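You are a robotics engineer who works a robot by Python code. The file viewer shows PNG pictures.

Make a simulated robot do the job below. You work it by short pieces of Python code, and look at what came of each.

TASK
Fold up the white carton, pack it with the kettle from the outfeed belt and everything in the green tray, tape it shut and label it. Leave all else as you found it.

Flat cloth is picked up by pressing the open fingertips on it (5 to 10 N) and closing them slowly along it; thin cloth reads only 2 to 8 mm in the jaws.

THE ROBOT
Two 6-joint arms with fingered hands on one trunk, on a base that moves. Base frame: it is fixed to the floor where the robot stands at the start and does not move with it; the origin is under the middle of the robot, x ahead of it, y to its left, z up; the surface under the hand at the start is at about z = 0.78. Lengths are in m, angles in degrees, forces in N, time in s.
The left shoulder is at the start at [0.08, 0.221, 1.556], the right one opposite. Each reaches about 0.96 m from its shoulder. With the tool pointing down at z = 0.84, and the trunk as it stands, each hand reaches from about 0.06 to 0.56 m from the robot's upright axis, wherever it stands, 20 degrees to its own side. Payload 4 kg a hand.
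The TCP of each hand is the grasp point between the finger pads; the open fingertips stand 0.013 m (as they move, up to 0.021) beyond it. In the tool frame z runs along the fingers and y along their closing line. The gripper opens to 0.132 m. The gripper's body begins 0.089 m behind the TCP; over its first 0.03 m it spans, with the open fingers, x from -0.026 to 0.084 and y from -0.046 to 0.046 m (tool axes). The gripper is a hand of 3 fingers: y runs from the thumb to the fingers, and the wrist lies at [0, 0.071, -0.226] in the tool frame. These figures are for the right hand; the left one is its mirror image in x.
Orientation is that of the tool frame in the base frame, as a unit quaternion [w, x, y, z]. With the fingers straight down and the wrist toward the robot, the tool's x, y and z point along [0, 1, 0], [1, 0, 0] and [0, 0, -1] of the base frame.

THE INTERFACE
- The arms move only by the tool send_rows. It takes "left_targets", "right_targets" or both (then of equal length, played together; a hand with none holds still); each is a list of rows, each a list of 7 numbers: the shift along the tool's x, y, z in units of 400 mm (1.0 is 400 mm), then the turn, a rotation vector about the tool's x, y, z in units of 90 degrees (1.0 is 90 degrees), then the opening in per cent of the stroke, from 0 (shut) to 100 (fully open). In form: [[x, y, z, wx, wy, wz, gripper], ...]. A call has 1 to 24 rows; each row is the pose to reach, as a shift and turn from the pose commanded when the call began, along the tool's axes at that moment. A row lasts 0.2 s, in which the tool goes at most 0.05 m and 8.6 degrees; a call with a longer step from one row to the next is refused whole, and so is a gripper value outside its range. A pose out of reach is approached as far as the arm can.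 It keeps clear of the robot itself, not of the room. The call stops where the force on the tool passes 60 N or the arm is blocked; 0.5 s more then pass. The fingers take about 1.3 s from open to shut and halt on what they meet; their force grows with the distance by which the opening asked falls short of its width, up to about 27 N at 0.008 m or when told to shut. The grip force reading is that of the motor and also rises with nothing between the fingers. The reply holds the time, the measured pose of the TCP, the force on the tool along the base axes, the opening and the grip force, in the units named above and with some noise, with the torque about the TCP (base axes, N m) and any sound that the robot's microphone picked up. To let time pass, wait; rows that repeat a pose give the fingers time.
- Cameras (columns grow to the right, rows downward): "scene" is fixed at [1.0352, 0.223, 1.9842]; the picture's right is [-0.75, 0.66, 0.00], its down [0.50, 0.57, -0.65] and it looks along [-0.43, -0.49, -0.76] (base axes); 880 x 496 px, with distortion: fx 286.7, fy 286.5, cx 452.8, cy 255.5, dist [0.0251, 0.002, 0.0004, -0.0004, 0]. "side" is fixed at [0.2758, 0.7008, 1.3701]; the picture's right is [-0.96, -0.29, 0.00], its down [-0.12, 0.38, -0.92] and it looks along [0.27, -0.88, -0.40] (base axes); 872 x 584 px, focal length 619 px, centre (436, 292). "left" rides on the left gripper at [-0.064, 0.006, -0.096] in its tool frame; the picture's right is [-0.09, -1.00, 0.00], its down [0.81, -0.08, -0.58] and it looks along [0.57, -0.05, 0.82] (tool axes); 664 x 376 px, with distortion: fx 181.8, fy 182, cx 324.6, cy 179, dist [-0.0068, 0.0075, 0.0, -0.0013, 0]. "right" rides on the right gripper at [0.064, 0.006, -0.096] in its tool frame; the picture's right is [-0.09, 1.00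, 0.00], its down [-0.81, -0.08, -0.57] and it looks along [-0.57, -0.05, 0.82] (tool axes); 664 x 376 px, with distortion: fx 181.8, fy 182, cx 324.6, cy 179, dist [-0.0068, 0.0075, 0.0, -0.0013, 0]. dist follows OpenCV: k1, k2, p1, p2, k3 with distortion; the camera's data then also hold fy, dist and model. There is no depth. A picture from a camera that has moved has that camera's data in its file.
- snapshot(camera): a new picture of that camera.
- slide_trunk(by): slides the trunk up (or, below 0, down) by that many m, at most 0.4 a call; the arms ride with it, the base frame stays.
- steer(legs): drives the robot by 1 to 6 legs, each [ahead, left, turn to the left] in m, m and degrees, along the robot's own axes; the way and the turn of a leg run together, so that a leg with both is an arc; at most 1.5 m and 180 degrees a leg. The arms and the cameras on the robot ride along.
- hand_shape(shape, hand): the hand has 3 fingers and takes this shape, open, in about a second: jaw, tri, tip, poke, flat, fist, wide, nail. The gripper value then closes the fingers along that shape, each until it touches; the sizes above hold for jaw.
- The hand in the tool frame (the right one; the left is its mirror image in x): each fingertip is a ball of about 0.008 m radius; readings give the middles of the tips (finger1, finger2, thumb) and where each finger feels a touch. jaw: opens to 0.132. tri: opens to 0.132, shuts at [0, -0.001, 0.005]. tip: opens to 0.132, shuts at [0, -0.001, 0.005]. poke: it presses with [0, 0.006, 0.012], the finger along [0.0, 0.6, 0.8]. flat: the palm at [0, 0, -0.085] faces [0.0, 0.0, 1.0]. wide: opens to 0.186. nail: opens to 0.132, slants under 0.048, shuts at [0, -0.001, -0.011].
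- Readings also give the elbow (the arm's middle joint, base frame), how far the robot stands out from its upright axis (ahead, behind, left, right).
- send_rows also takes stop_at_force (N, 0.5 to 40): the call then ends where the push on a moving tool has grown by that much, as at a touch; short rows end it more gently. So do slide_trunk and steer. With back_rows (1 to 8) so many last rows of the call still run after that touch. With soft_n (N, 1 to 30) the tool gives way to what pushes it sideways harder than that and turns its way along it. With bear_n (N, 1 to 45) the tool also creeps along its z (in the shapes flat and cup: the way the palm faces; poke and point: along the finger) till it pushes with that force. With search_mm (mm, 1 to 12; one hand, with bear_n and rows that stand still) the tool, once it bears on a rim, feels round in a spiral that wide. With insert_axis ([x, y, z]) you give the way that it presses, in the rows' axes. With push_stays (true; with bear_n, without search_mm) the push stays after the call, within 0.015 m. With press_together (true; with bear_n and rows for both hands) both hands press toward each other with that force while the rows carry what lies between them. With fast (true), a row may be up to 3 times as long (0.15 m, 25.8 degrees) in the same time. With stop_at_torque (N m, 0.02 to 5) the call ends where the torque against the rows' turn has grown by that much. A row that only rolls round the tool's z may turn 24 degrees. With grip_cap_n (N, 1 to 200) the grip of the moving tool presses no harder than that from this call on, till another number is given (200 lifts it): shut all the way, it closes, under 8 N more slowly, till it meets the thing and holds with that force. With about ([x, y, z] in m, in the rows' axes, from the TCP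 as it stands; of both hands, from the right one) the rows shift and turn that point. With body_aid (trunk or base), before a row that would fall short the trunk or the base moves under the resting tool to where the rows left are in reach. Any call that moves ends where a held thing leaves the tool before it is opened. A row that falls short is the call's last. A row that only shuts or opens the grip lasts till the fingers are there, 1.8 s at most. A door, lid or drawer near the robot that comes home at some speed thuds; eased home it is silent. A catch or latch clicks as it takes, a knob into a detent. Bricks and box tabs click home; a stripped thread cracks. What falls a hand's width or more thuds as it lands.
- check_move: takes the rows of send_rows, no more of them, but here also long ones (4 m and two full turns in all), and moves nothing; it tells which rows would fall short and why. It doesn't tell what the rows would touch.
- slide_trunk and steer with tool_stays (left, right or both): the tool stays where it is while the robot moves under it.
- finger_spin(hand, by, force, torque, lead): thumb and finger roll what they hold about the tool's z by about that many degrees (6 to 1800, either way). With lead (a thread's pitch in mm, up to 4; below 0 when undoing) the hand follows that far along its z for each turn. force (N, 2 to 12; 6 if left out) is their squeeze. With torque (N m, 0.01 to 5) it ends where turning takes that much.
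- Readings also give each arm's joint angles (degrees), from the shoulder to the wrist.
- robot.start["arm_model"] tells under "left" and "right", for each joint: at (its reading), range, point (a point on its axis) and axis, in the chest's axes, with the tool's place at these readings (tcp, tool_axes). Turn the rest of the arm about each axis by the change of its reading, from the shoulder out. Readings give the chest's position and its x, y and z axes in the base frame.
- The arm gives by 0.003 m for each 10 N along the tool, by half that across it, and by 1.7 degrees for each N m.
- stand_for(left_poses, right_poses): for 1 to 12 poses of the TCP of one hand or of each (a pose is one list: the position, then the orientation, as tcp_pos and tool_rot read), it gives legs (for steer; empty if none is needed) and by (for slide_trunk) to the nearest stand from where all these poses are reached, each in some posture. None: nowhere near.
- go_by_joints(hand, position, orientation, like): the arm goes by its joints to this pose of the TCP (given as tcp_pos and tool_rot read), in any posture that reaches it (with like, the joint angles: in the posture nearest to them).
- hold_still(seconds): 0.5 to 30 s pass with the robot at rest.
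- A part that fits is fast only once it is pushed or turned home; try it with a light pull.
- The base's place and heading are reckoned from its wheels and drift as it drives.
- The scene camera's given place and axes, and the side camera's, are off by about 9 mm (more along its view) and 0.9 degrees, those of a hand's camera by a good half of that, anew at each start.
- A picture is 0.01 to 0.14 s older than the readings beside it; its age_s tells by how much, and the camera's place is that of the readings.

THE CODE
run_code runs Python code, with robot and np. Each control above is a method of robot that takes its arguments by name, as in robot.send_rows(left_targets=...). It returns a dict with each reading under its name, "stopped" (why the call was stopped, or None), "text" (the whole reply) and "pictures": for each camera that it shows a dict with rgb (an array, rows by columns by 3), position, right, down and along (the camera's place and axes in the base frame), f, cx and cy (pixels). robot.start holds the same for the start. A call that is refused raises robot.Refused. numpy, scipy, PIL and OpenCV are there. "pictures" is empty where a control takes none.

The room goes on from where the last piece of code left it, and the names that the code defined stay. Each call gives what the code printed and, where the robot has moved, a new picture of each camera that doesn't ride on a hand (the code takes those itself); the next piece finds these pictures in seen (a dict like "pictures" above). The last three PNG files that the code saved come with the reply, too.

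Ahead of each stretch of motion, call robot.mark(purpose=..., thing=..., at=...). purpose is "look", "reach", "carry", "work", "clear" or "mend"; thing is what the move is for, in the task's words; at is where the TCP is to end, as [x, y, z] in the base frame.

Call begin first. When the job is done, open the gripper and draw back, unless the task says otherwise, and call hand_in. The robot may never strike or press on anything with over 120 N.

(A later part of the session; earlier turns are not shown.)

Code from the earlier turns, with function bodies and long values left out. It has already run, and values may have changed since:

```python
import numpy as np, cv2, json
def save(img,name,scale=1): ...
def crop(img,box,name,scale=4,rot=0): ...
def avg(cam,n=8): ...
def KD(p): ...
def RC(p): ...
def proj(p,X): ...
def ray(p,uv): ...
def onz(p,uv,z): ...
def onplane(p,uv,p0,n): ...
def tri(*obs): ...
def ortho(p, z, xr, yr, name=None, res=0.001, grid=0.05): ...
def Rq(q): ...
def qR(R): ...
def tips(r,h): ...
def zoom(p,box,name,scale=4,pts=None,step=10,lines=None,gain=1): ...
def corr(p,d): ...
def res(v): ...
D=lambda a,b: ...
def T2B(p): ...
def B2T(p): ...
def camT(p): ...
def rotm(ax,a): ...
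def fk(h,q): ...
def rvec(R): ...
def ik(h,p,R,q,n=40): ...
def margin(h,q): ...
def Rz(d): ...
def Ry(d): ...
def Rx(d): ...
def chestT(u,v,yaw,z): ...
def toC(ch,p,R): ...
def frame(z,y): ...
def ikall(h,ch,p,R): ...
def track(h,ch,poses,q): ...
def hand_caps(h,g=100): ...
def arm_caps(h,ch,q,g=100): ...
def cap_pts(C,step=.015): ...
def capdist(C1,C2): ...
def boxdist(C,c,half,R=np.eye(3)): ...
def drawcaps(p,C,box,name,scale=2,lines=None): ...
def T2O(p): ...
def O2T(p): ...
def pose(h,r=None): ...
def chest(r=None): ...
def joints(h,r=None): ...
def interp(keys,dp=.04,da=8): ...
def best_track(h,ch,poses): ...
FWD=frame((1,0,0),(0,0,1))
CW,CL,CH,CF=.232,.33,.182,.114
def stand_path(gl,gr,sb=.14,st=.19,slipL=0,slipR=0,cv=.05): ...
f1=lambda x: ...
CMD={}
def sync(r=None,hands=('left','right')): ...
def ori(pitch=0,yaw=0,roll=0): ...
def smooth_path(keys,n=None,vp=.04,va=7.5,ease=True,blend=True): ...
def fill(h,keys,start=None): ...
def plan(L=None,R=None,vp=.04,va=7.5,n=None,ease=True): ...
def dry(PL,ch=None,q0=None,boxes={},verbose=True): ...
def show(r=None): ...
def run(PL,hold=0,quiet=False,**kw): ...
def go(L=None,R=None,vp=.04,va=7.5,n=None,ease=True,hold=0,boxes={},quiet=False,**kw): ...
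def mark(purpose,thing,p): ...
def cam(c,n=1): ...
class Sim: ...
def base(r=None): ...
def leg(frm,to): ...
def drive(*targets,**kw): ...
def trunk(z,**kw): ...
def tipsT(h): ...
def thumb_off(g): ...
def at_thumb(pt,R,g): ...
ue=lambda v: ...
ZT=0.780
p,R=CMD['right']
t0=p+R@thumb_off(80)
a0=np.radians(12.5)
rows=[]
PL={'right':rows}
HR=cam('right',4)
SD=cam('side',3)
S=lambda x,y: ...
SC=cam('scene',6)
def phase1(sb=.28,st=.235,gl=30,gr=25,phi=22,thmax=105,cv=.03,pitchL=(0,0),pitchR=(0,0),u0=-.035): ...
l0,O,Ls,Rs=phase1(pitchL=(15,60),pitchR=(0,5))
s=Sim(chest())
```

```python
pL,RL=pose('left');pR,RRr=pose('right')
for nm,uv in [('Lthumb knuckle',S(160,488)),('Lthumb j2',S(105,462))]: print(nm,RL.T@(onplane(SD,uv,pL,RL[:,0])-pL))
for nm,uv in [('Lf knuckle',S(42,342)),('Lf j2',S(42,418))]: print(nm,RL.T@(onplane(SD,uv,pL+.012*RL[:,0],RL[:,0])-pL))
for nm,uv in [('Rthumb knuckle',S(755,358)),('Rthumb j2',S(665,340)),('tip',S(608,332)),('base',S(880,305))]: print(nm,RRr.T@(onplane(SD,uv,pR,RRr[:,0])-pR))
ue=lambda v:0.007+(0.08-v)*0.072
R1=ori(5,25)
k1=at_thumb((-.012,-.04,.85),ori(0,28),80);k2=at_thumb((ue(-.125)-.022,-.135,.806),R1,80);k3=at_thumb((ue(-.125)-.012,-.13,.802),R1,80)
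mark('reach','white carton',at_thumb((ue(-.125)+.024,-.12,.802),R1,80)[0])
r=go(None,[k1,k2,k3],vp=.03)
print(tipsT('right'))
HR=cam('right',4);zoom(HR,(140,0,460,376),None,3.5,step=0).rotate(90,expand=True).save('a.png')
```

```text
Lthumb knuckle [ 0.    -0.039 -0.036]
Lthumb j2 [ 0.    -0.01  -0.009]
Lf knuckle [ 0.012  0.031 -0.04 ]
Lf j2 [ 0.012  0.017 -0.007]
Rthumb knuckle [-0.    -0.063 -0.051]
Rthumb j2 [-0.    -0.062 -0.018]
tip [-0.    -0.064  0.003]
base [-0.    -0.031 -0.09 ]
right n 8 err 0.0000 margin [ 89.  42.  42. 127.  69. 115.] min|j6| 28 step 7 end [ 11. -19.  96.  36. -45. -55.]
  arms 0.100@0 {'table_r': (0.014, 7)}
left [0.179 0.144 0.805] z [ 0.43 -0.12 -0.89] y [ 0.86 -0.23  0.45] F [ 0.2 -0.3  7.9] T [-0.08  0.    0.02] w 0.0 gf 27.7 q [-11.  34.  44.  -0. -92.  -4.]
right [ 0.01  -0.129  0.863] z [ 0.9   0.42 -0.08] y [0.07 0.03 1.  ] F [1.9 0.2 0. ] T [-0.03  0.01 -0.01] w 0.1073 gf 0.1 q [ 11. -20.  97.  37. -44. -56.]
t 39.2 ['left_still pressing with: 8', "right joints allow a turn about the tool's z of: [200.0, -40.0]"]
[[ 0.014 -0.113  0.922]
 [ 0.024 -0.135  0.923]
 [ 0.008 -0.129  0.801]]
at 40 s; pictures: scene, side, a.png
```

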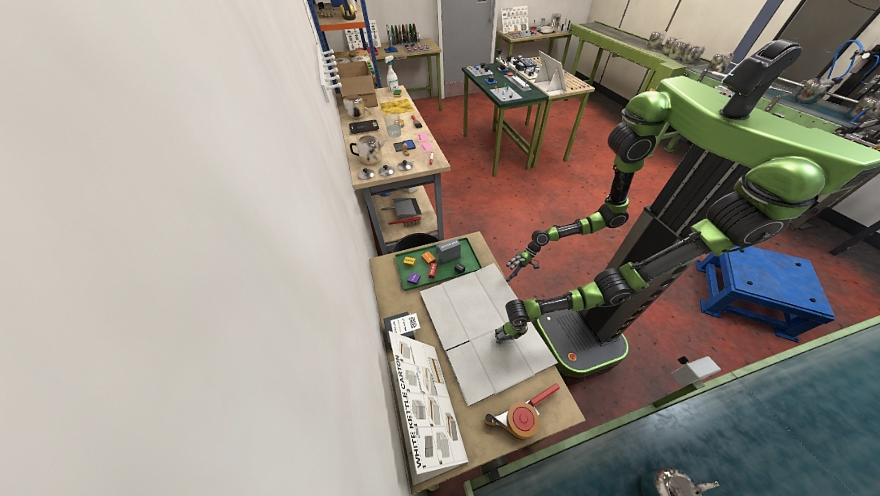

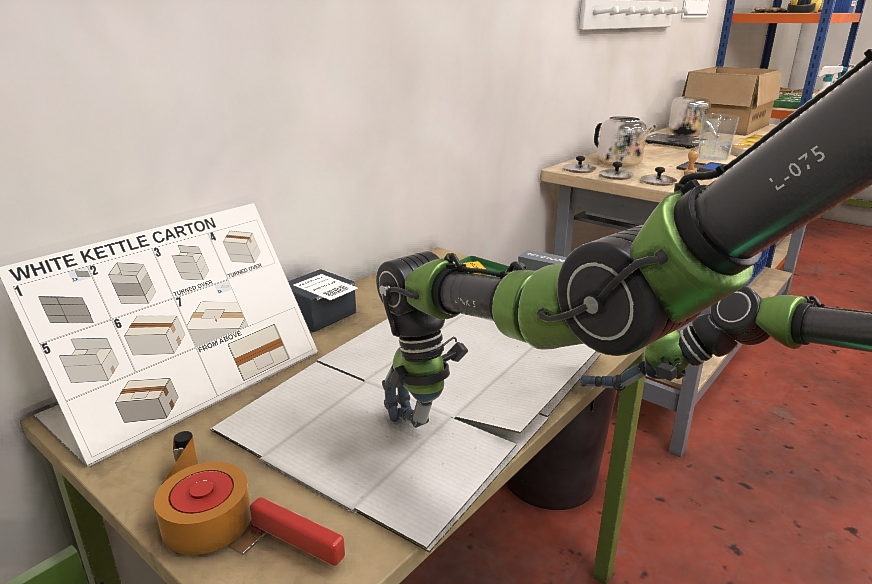

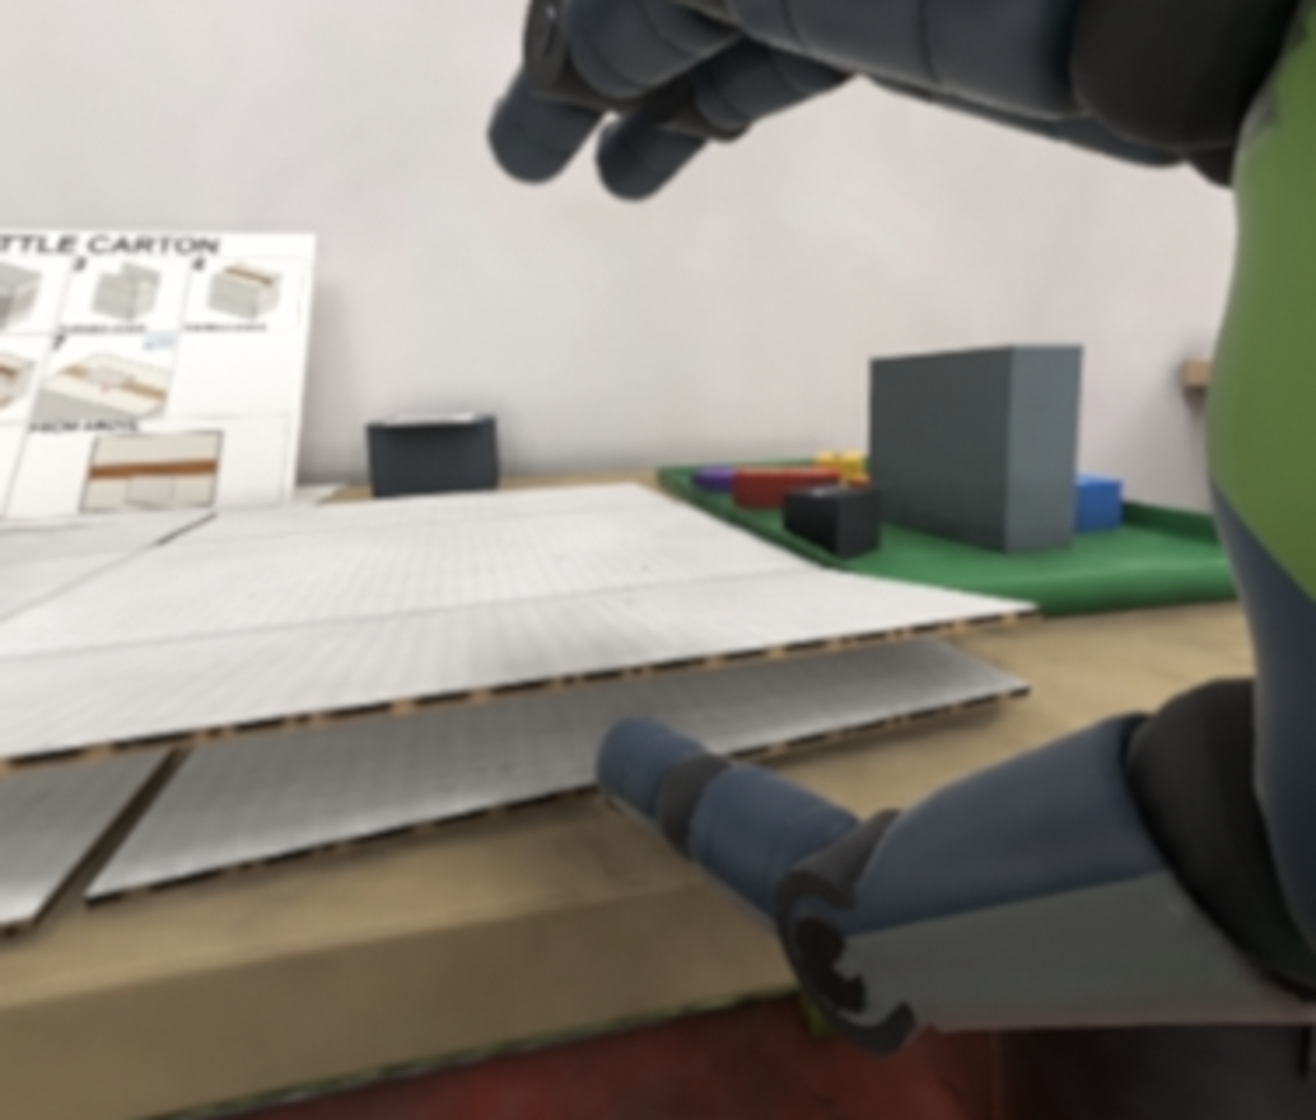

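```python
def hand_caps(h,g=100):
    s=1 if h=='right' else -1; w=0.0085+0.066*g/100
    C=[((0,0,-.128),(0,0,-.128),.046),((0,0,-.141),(0,.071,-.226),.036),((s*.066,.006,-.102),(s*.072,.006,-.118),.018),((-s*.045,.0,-.12),(-s*.045,.015,-.10),.012)]
    for x,sg in [(.012,1),(-.012,1),(0,-1)]:
        km=(.044+.022*g/100) if sg<0 else (.035+.029*g/100); kz=-.039-.014*g/100
        C+=[((x,sg*.03,-.092),(x,sg*km,kz),.011),((x,sg*km,kz),(x,sg*w,.005),.0085)]
    return [(np.array(a),np.array(b),r) for a,b,r in C]
rows=[at_thumb((u,-.128+(u-.01)*.1,z),R1,80) for u,z in [(.011,.804),(.019,.8055),(.031,.806),(.042,.8065),(.047,.808)]]
for g in (70,58,46,34,22,10,0):
    t=(80-g)/80;rows.append(at_thumb((.047+.002*t,-.124,.808+.009*t),Ry(12*t)@R1,g))
PL={'right':rows};dry(PL)
mark('work','white carton',rows[-1][0])
r=run(PL,hold=2)
print(tipsT('right'))
HR=cam('right',4);zoom(HR,(140,0,500,376),None,3.2,step=0).rotate(90,expand=True).save('a.png')
```

```text
right n 12 err 0.0002 margin [ 96.  47.  50. 128.  60. 118.] min|j6| 45 step 2 end [  8. -11.  90.  26. -55. -42.]
  arms 0.178@5 {'table_r': (0.005, 11)}
left [0.179 0.144 0.805] z [ 0.43 -0.12 -0.89] y [ 0.86 -0.23  0.45] F [ 0.7 -1.5  8.6] T [-0.12  0.    0.02] w 0.0 gf 27.0 q [-11.  34.  45.  -0. -92.  -4.]
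right [ 0.048 -0.125  0.826] z [ 0.87  0.42 -0.27] y [0.28 0.03 0.96] F [0.6 1.5 0.2] T [ 0.   -0.03  0.  ] w 0.0074 gf 26.6 q [  8. -11.  90.  27. -54. -42.]
t 45.1 ['left_mean force: [-0.14, -0.4, 9.05]', 'left_still pressing with: 8', 'right_mean force: [0.44, 0.36, 0.28]', 'right_touch: [[0.0118, -0.0043, 0.0038], [-0.0109, -0.0033, 0.0026], [-0.0005, -0.0068, 0.0023]]', "right joints allow a turn about the tool's z of: [200.0, -70.0]"]
[[ 0.047 -0.113  0.828]
 [ 0.056 -0.134  0.825]
 [ 0.046 -0.125  0.813]]
at 46 s; pictures: scene, side, a.png
```

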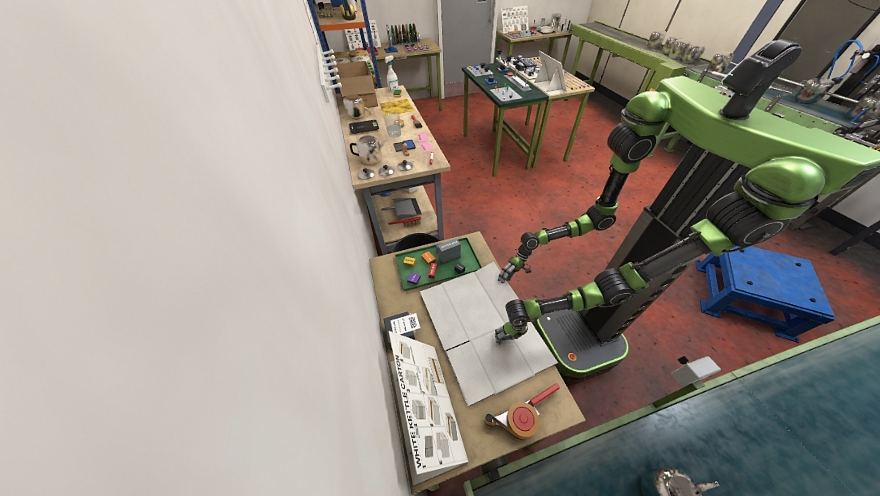

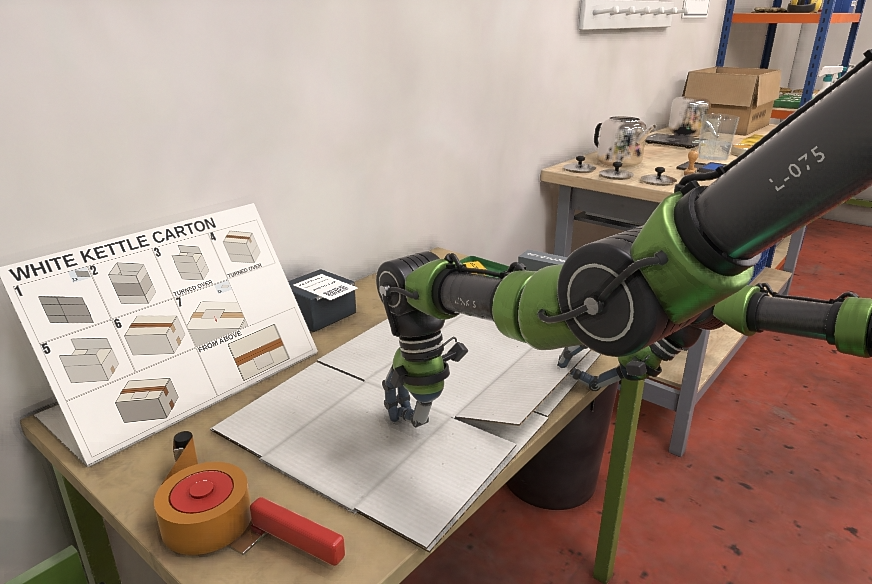

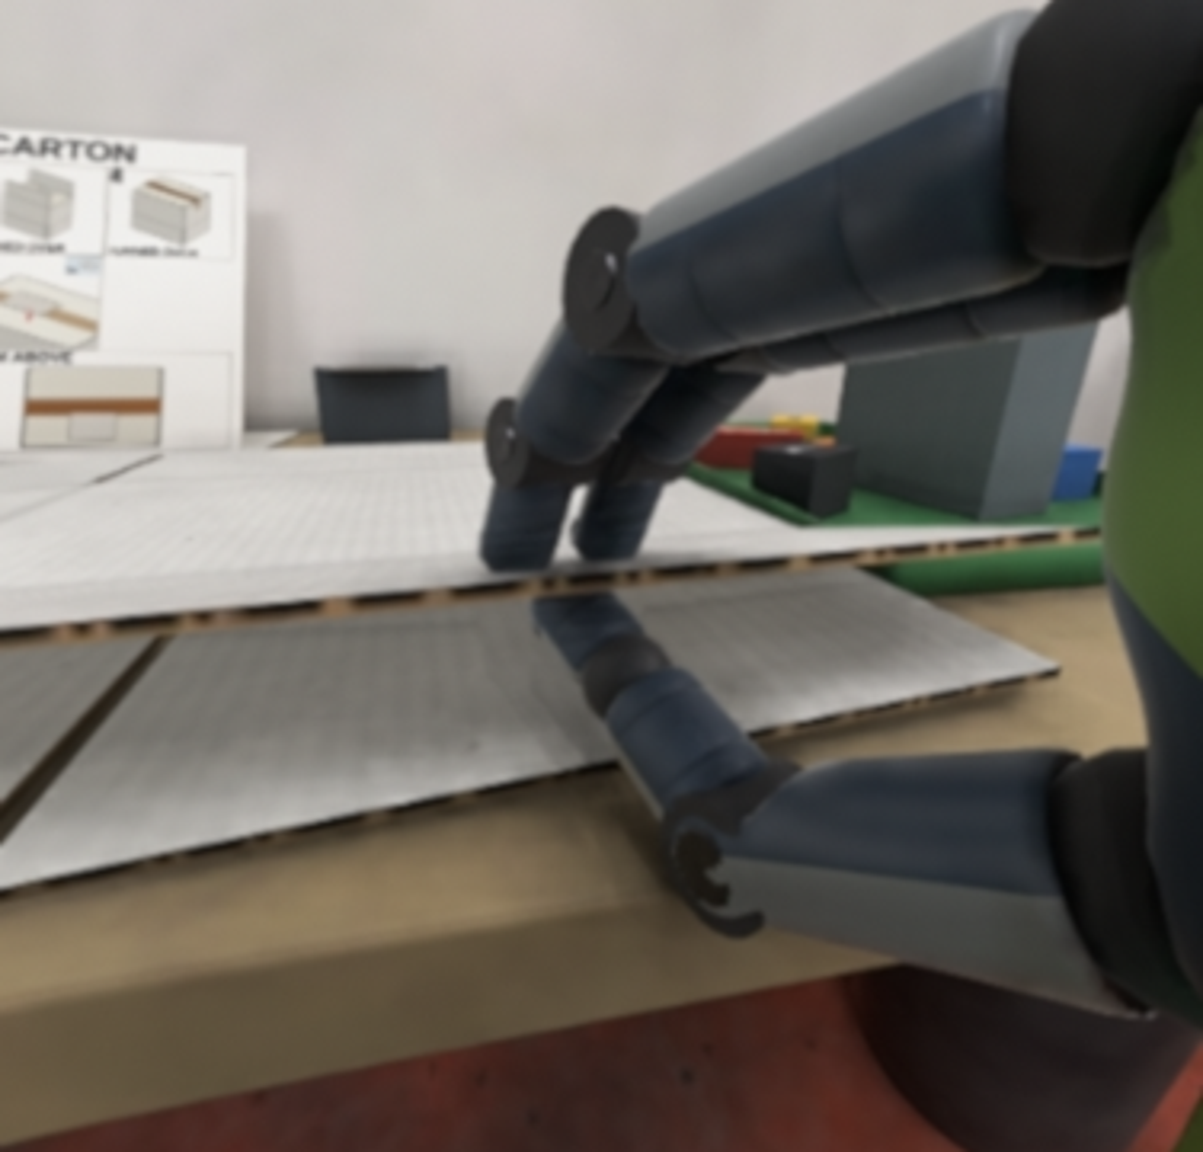

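```python
for gl,pl in [(10,(0,38)),(0,(0,28)),(-10,(0,18))]:
    print('=====',gl)
    l0,O,Ls,Rs=phase1(sb=.28,st=.21,gl=gl,phi=26,thmax=108,pitchL=pl,pitchR=(0,5))
    s=Sim(chest());s.g={'left':0,'right':0}
    s.go('front',[((.13,.15,.86),),((-.07,.10,.85),ori(25,-10),30),((-.085,.045,.79),ori(3,-gl),30),(l0[0],l0[1])],[O[0]])
    s.go('open',None,O[1:]);s.go('roll',Ls[1:9],Rs[1:9]);s.ch=chestT(-.497,.045,0,1.53);s.go('pitch',Ls[9:],Rs[9:])
```

```text
===== 10
-- front
left n 14 err 0.0001 margin [ 51.  43.  38. 103.   8.  89.] min|j6| 31 step 20 end [-46.  -7.  67. -61. -31.  83.]
right n 14 err 0.0000 margin [ 96.  48.  51. 134.  61. 126.] min|j6| 54 step 1 end [ 11. -18.  96.  30. -54. -46.]
  arms 0.093@13 {'table_l': (-0.0, 13), 'table_r': (0.006, 0)}
-- open
right n 14 err 0.0000 margin [ 62.  44.  18. 135.  34. 128.] min|j6| 56 step 8 end [-38.  -9. 126.  -3. -81.  15.]
  arms 0.103@0 {'table_r': (0.047, 0)}
-- roll
left n 13 err 0.0001 margin [ 59.  49.  17. 104.   2.  94.] min|j6| 34 step 13 end [ -41.   -8.  130.  -54. -113.  -46.]
right n 13 err 0.0001 margin [ 73.  46.  16.  90.  27. 135.] min|j6| 69 step 12 end [ 16. -10. 130.  74. -85.  37.]
  arms 0.153@0 {'table_l': (-0.0, 0), 'table_r': (0.239, 0)}
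-- pitch
left n 11 err 0.0002 margin [ 66.  56.  18. 107.   3.  90.] min|j6| 103 step 8 end [ -25.   19.  108.  -52. -112.  -82.]
right n 11 err 0.0001 margin [91. 51. 19. 86. 25. 81.] min|j6| 73 step 14 end [  9.  20. 100.  58. -90.  91.]
  arms 0.155@2 {'table_l': (0.284, 2), 'table_r': (0.338, 3)}
===== 0
-- front
left n 14 err 0.0001 margin [ 46.  43.  38. 102.   8.  79.] min|j6| 43 step 19 end [-52.  -3.  63. -62. -43.  93.]
right n 14 err 0.0000 margin [ 96.  48.  51. 134.  61. 126.] min|j6| 54 step 1 end [ 11. -18.  96.  30. -54. -46.]
  arms 0.076@13 {'table_l': (-0.0, 13), 'table_r': (0.006, 0)}
-- open
right n 14 err 0.0000 margin [ 62.  44.  18. 135.  34. 128.] min|j6| 56 step 8 end [-38.  -9. 126.  -3. -81.  15.]
  arms 0.088@0 {'table_r': (0.047, 0)}
-- roll
left n 13 err 0.0001 margin [ 54.  50.  19. 102.   7.  82.] min|j6| 45 step 14 end [ -46.  -12.  128.  -60. -108.  -34.]
right n 13 err 0.0001 margin [ 73.  46.  16.  90.  27. 135.] min|j6| 69 step 12 end [ 16. -10. 130.  74. -85.  37.]
  arms 0.149@8 {'table_l': (-0.0, 0), 'table_r': (0.239, 0)}
-- pitch
left n 11 err 0.0002 margin [ 62.  53.  20. 103.   3.  90.] min|j6| 99 step 9 end [ -25.   19.  108.  -52. -112.  -82.]
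right n 11 err 0.0001 margin [91. 51. 19. 86. 25. 81.] min|j6| 73 step 14 end [  9.  20. 100.  58. -90.  91.]
  arms 0.159@1 {'table_l': (0.282, 2), 'table_r': (0.338, 3)}
===== -10
-- front
left n 15 err 0.0002 margin [ 43.  43.  38. 103.   8.  70.] min|j6| 53 step 18 end [-56.   3.  57. -61. -53. 102.]
right n 15 err 0.0000 margin [ 96.  48.  51. 134.  61. 126.] min|j6| 54 step 1 end [ 11. -18.  96.  30. -54. -46.]
  arms 0.064@13 {'table_l': (-0.0, 14), 'table_r': (0.006, 0)}
-- open
right n 14 err 0.0000 margin [ 62.  44.  18. 135.  34. 128.] min|j6| 56 step 8 end [-38.  -9. 126.  -3. -81.  15.]
  arms 0.072@0 {'table_r': (0.047, 0)}
-- roll
left n 13 err 0.0001 margin [51. 51. 22. 98. 10. 72.] min|j6| 55 step 14 end [ -50.  -14.  125.  -66. -105.  -22.]
right n 13 err 0.0001 margin [ 73.  46.  16.  90.  27. 135.] min|j6| 69 step 12 end [ 16. -10. 130.  74. -85.  37.]
  arms 0.133@8 {'table_l': (-0.0, 0), 'table_r': (0.239, 0)}
-- pitch
left n 11 err 0.0000 margin [58. 50. 23. 98.  3. 90.] min|j6| 95 step 11 end [ -25.   19.  108.  -52. -112.  -82.]
right n 11 err 0.0001 margin [91. 51. 19. 86. 25. 81.] min|j6| 73 step 14 end [  9.  20. 100.  58. -90.  91.]
  arms 0.164@5 {'table_l': (0.278, 2), 'table_r': (0.338, 3)}
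at 46 s; pictures: none, as the robot has not moved
```

```python
sync(hands=('right',));p,R=CMD['right']
rows=[];a0=np.radians(16)
for ph in (18,22,26,30,32):
    a=np.radians(ph);rows.append((p+[.088*(np.cos(a0)-np.cos(a)),0,.088*(np.sin(a)-np.sin(a0))],Ry((ph-16)*.5)@R,0))
mark('work','white carton',rows[-1][0])
r=run({'right':rows},hold=3)
```

```text
left [0.18  0.143 0.807] z [ 0.43 -0.12 -0.89] y [ 0.86 -0.23  0.45] F [ 0.4 -0.3  8.6] T [-0.16 -0.01 -0.03] w 0.0 gf 27.2 q [-11.  34.  45.  -0. -92.  -4.]
right [ 0.057 -0.125  0.848] z [ 0.82  0.42 -0.39] y [0.42 0.03 0.91] F [ 0.2  2.4 -5. ] T [-0.    0.03  0.  ] w 0.0073 gf 27.3 q [  7.  -9.  96.  22. -69. -34.]
t 47.8 ['left_mean force: [0.27, -0.49, 9.15]', 'left_still pressing with: 8', 'right_mean force: [0.86, 1.61, -5.56]', 'right_touch: [[0.0116, -0.0044, 0.0022], [-0.0112, -0.004, 0.0018], [-0.0006, -0.0078, 0.0021]]', "right joints allow a turn about the tool's z of: [200.0, -100.0]"]
at 48 s; pictures: scene, side
```

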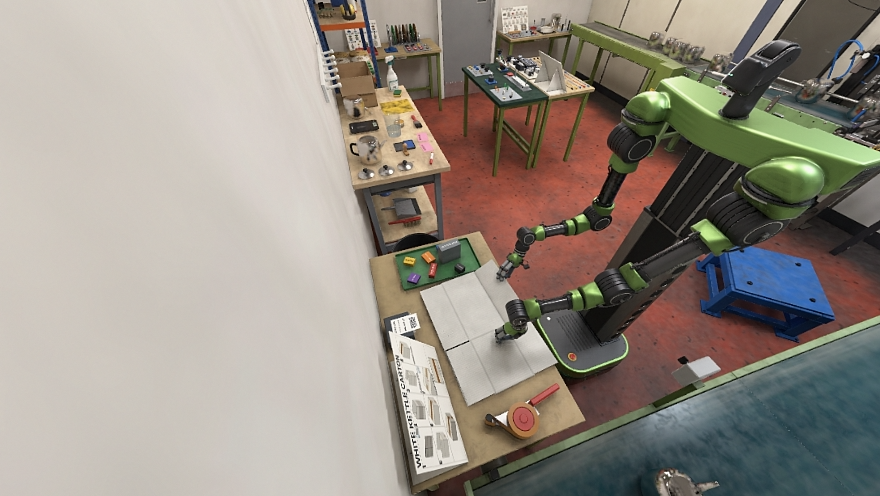

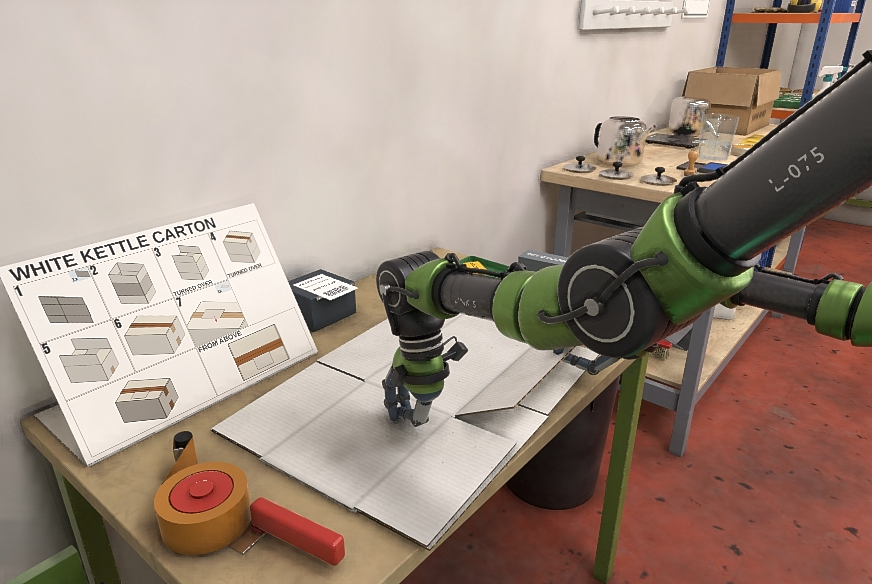

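```python
sync();p,R=CMD['right'];pl,Rl=CMD['left']
RL0=ori(0,-5)
mark('reach','white carton',(-.085,.055,.785))
r=go([(pl+[-.01,0.005,.05],),((.06,.15,.89),ori(45,-12),10),((-.08,.11,.85),ori(20,-8),25),((-.095,.06,.787),RL0,25)],
     [(p+[-.002,0,-.005],),(p+[-.03,.009,-.006],),(p+[-.057,.016,-.006],)],vp=.035,va=6.5)
SC=cam('scene',4);ortho(SC,0.79,(-0.15,0.5),(-0.35,0.45),'a.png',res=0.0007,grid=0.05)
HL=cam('left',4);zoom(HL,(160,0,520,376),None,3.2,step=0).rotate(-90,expand=True).save('b.png')
```

```text
left n 14 err 0.0002 margin [ 45.  40.  37. 103.  11.  76.] min|j6| 46 step 18 end [-62. -16.  76. -61. -47.  96.]
right n 14 err 0.0000 margin [ 99.  49.  45. 142.  47. 138.] min|j6| 66 step 1 end [  6. -17. 102.  21. -66. -33.]
  arms 0.124@11 {'table_l': (0.026, 0), 'table_r': (0.028, 2)}
left [-0.096  0.062  0.784] z [ 1.   -0.09 -0.  ] y [ 0.   -0.01  1.  ] F [ 0.6 -0.3  0.3] T [ 0.02 -0.    0.02] w 0.0325 gf 0.0 q [-62. -16.  76. -62. -47.  96.]
right [ 0.002 -0.109  0.843] z [ 0.82  0.41 -0.39] y [0.41 0.03 0.91] F [ 0.  -1.6 -1. ] T [-0.01 -0.07 -0.08] w 0.0069 gf 26.8 q [  6. -17. 102.  21. -66. -32.]
t 51.3 ['right_touch: [[0.0114, -0.0034, 0.0033], [-0.0124, -0.0037, 0.003], [0.0001, -0.008, 0.0019]]', "left joints allow a turn about the tool's z of: [100.0, -30.0]", "right joints allow a turn about the tool's z of: [200.0, -130.0]"]
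at 51 s; pictures: scene, side, a.png, b.png
```

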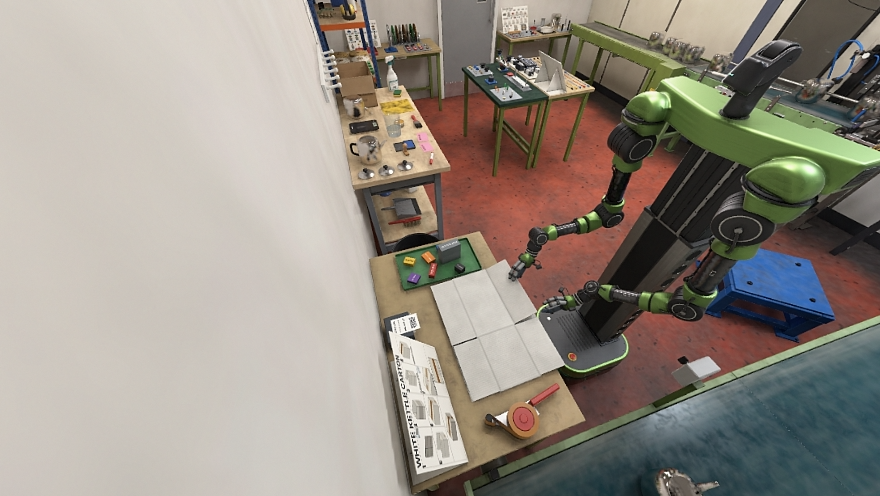

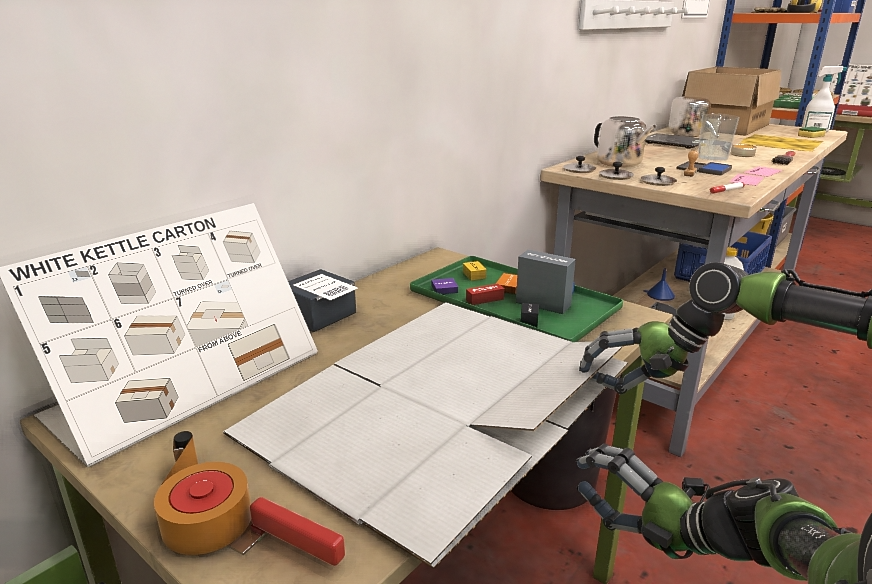

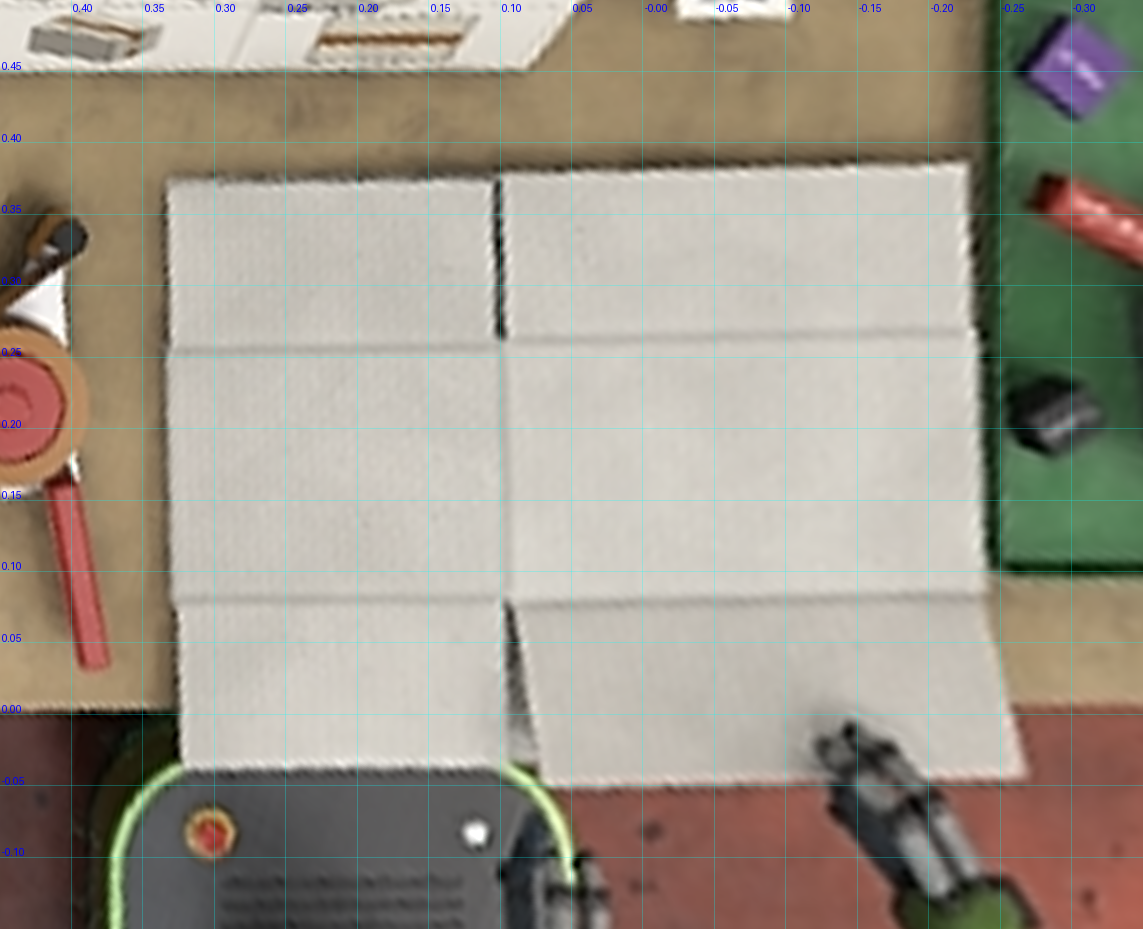

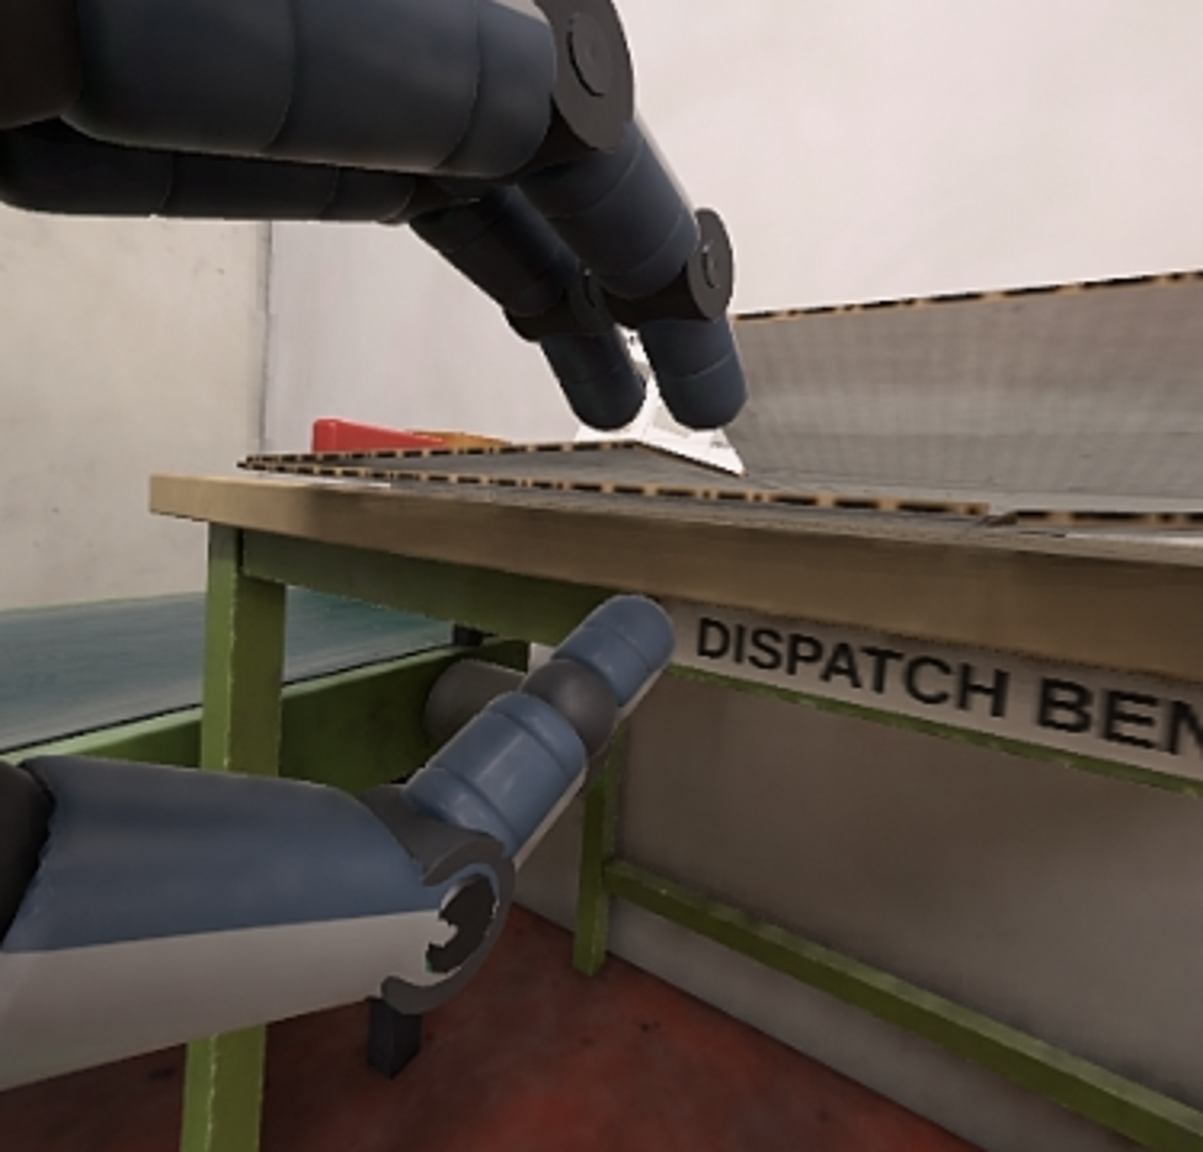

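```python
p,R=CMD['right']
mark('work','white carton',(-.02,.055,.787))
PL=plan([((-.02,.055,.788),RL0,25)],[(p+[-.009,0,-.002],)],vp=.025)
PL['left']+=[(np.array([-.02,.055,.7875]),RL0,g) for g in (12,0,0,0)];PL['right']+=[PL['right'][-1]]*4
dry(PL);r=run(PL)
print(tipsT('left'))
HL=cam('left',4);zoom(HL,(160,0,520,376),None,3.2,step=0).rotate(-90,expand=True).save('b.png')
```

```text
left n 9 err 0.0001 margin [ 48.  51.  68. 103.  70.  78.] min|j6| 36 step 4 end [-47.  -9.  70. -61. -36.  85.]
right n 9 err 0.0000 margin [101.  48.  45. 142.  49. 139.] min|j6| 65 step 1 end [  6. -18. 102.  22. -65. -33.]
  arms 0.099@4 {'table_l': (0.006, 4), 'table_r': (0.042, 0)}
!! off left 0.0054 0.5
left [-0.024  0.057  0.784] z [ 1.   -0.09 -0.01] y [ 0.01 -0.01  1.  ] F [-0.4  0.1 -0.1] T [ 0.02 -0.04  0.01] w 0.0 gf 27.5 q [-48. -10.  70. -60. -37.  85.]
right [-0.009 -0.109  0.84 ] z [ 0.82  0.42 -0.39] y [0.41 0.03 0.91] F [-0.6  0.5 -0.5] T [-0.02 -0.04 -0.07] w 0.0072 gf 27.3 q [  6. -18. 103.  22. -65. -33.]
t 54.8 ['left_mean force: [0.13, -0.05, 0.08]', 'left_touch: [[-0.0123, 0.0021, 0.0052], [0.0105, 0.003, 0.005], [0.0, 0.0003, 0.0028]]', 'right_mean force: [0.0, 0.39, -0.8]', 'right_touch: [[0.0107, -0.0041, 0.0029], [-0.012, -0.0042, 0.0031], [-0.0006, -0.0088, 0.0015]]', "left joints allow a turn about the tool's z of: [90.0, -30.0]", "right joints allow a turn about the tool's z of: [200.0, -130.0]"]
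[[-0.019  0.045  0.793]
 [-0.018  0.068  0.792]
 [-0.022  0.057  0.778]]
at 55 s; pictures: scene, side, b.png
```

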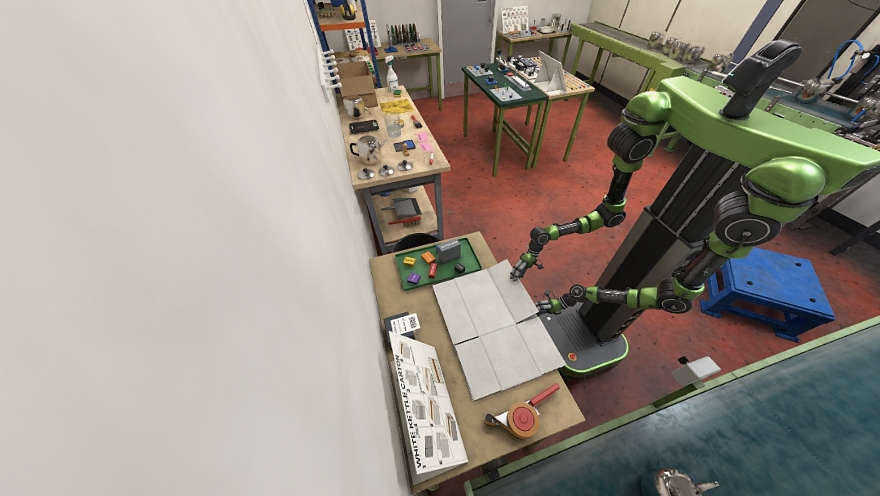

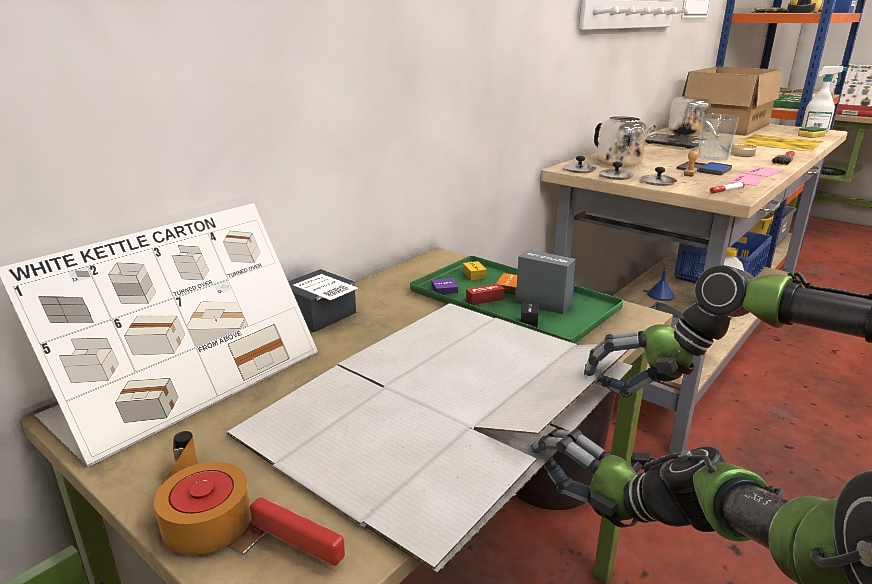

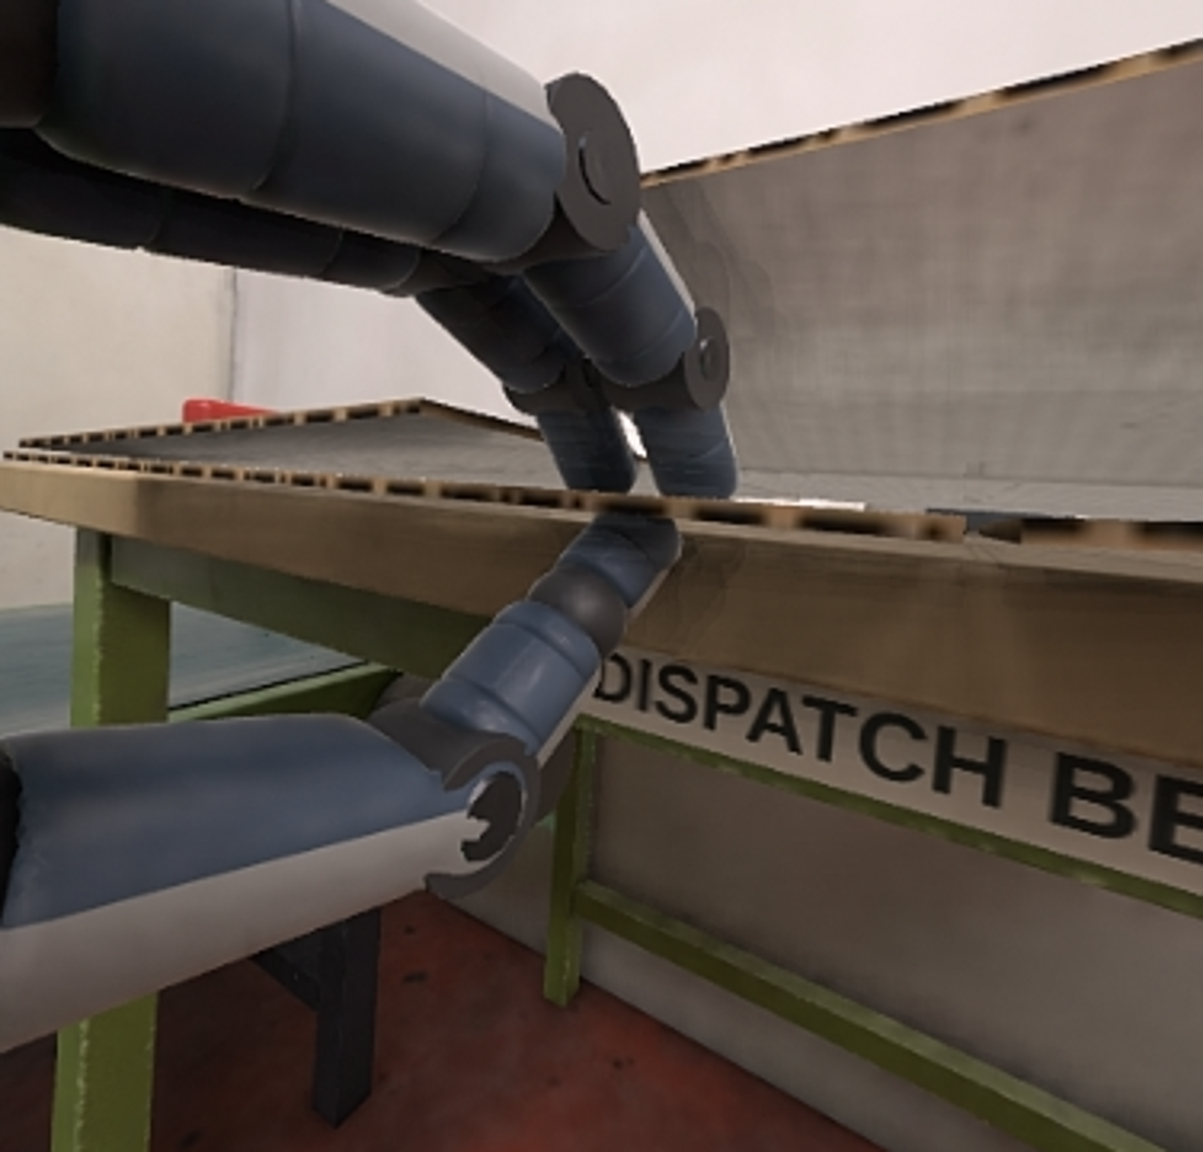

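```python
sync();PR0,RR0=CMD['right'];PL0,RL0=CMD['left'];TH0=4
def arcR(th,du=0,dz=0):
    a,b=np.radians([TH0,th]);return (PR0+[du,CW*(np.cos(a)-np.cos(b)),CW*(np.sin(b)-np.sin(a))+dz],RR0,0)
rows=[arcR(t,.003*min(1,(t-4)/8),.005*min(1,(t-4)/8)) for t in (6,10,15,20,25,30,35,39,41)]
mark('work','white carton',arcR(105)[0])
PL={'right':rows,'left':[(PL0+[0,0,-.002],RL0,0)]*len(rows)};dry(PL);r=run(PL,hold=3)
```

```text
left n 9 err 0.0001 margin [ 59.  57.  67. 103.  79.  86.] min|j6| 36 step 1 end [-48.  -9.  69. -61. -36.  86.]
right n 9 err 0.0001 margin [100.  48.  22. 143.  31. 140.] min|j6| 67 step 4 end [ -7. -17. 125.  15. -84. -13.]
  arms 0.111@0 {'table_r': (0.051, 0), 'table_l': (0.01, 0)}
left [-0.022  0.057  0.782] z [ 1.   -0.09 -0.01] y [ 0.   -0.01  1.  ] F [1.  2.3 1.5] T [-0.02 -0.08  0.02] w 0.0001 gf 27.1 q [-48.  -9.  70. -61. -36.  86.]
right [-0.005 -0.053  0.982] z [ 0.82  0.42 -0.39] y [0.41 0.03 0.91] F [-1.3 -2.1 -2.3] T [-0.04  0.   -0.05] w 0.0072 gf 27.2 q [ -7. -18. 126.  15. -84. -13.]
t 57.4 ['left_mean force: [0.9, 0.99, 1.96]', 'left_touch: [[-0.0116, 0.0035, 0.0052], [0.0108, 0.0033, 0.0049], [0.0001, -0.0002, 0.0028]]', 'right_mean force: [-1.12, -1.5, -2.07]', 'right_touch: [[0.012, -0.004, 0.0026], [-0.0106, -0.0034, 0.0028], [0.0006, -0.0079, 0.0023]]', "left joints allow a turn about the tool's z of: [90.0, -30.0]", "right joints allow a turn about the tool's z of: [180.0, -140.0]"]
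at 57 s; pictures: scene, side
```

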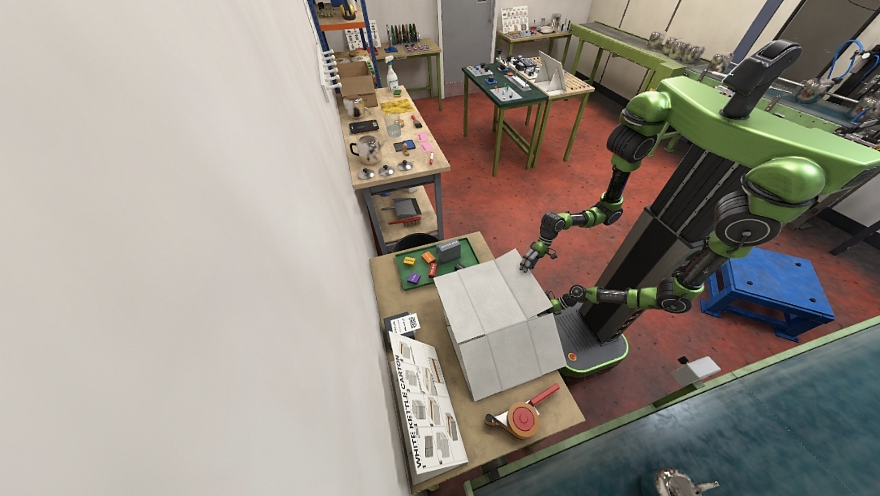

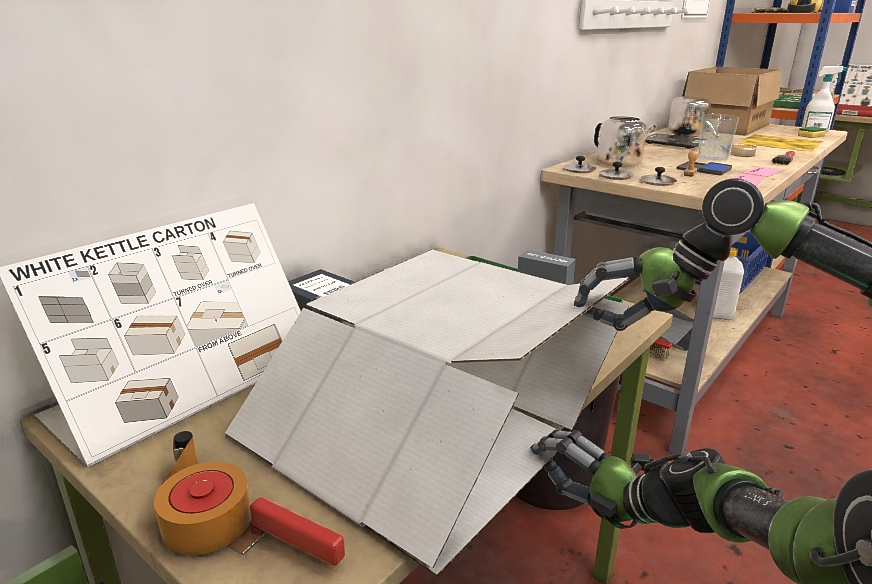

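```python
rows=[arcR(t,.003,.004) for t in (44,50,57,64,71,78,85,92,99,105,108)]
PL={'right':rows};dry(PL);r=run(PL,hold=4)
```

```text
right n 11 err 0.0001 margin [ 60.  49.  17. 150.  20. 148.] min|j6| 85 step 5 end [-47.   4. 116.  -3. -92.  24.]
  arms 0.153@10 {'table_r': (0.182, 0)}
left [-0.022  0.058  0.782] z [ 1.   -0.09 -0.01] y [ 0.   -0.01  1.  ] F [1.1 2.7 2.2] T [-0.01 -0.1   0.01] w 0.0001 gf 26.9 q [-48.  -9.  70. -61. -36.  86.]
right [-0.006  0.196  1.049] z [ 0.82  0.42 -0.39] y [0.41 0.03 0.91] F [-2.2 -1.5 -1.5] T [-0.02  0.   -0.03] w 0.0072 gf 26.3 q [-47.   4. 116.  -4. -92.  25.]
t 60.5 ['left_mean force: [1.88, 1.31, 2.13]', 'left_touch: [[-0.0121, 0.0034, 0.0049], [0.012, 0.0031, 0.0052], [0.0, 0.0009, 0.0031]]', 'right_mean force: [-2.81, -0.78, -1.07]', 'right_touch: [[0.012, -0.0032, 0.003], [-0.0118, -0.0041, 0.0031], [-0.0003, -0.0077, 0.0021]]', "right joints allow a turn about the tool's z of: [130.0, -210.0]"]
at 61 s; pictures: scene, side
```

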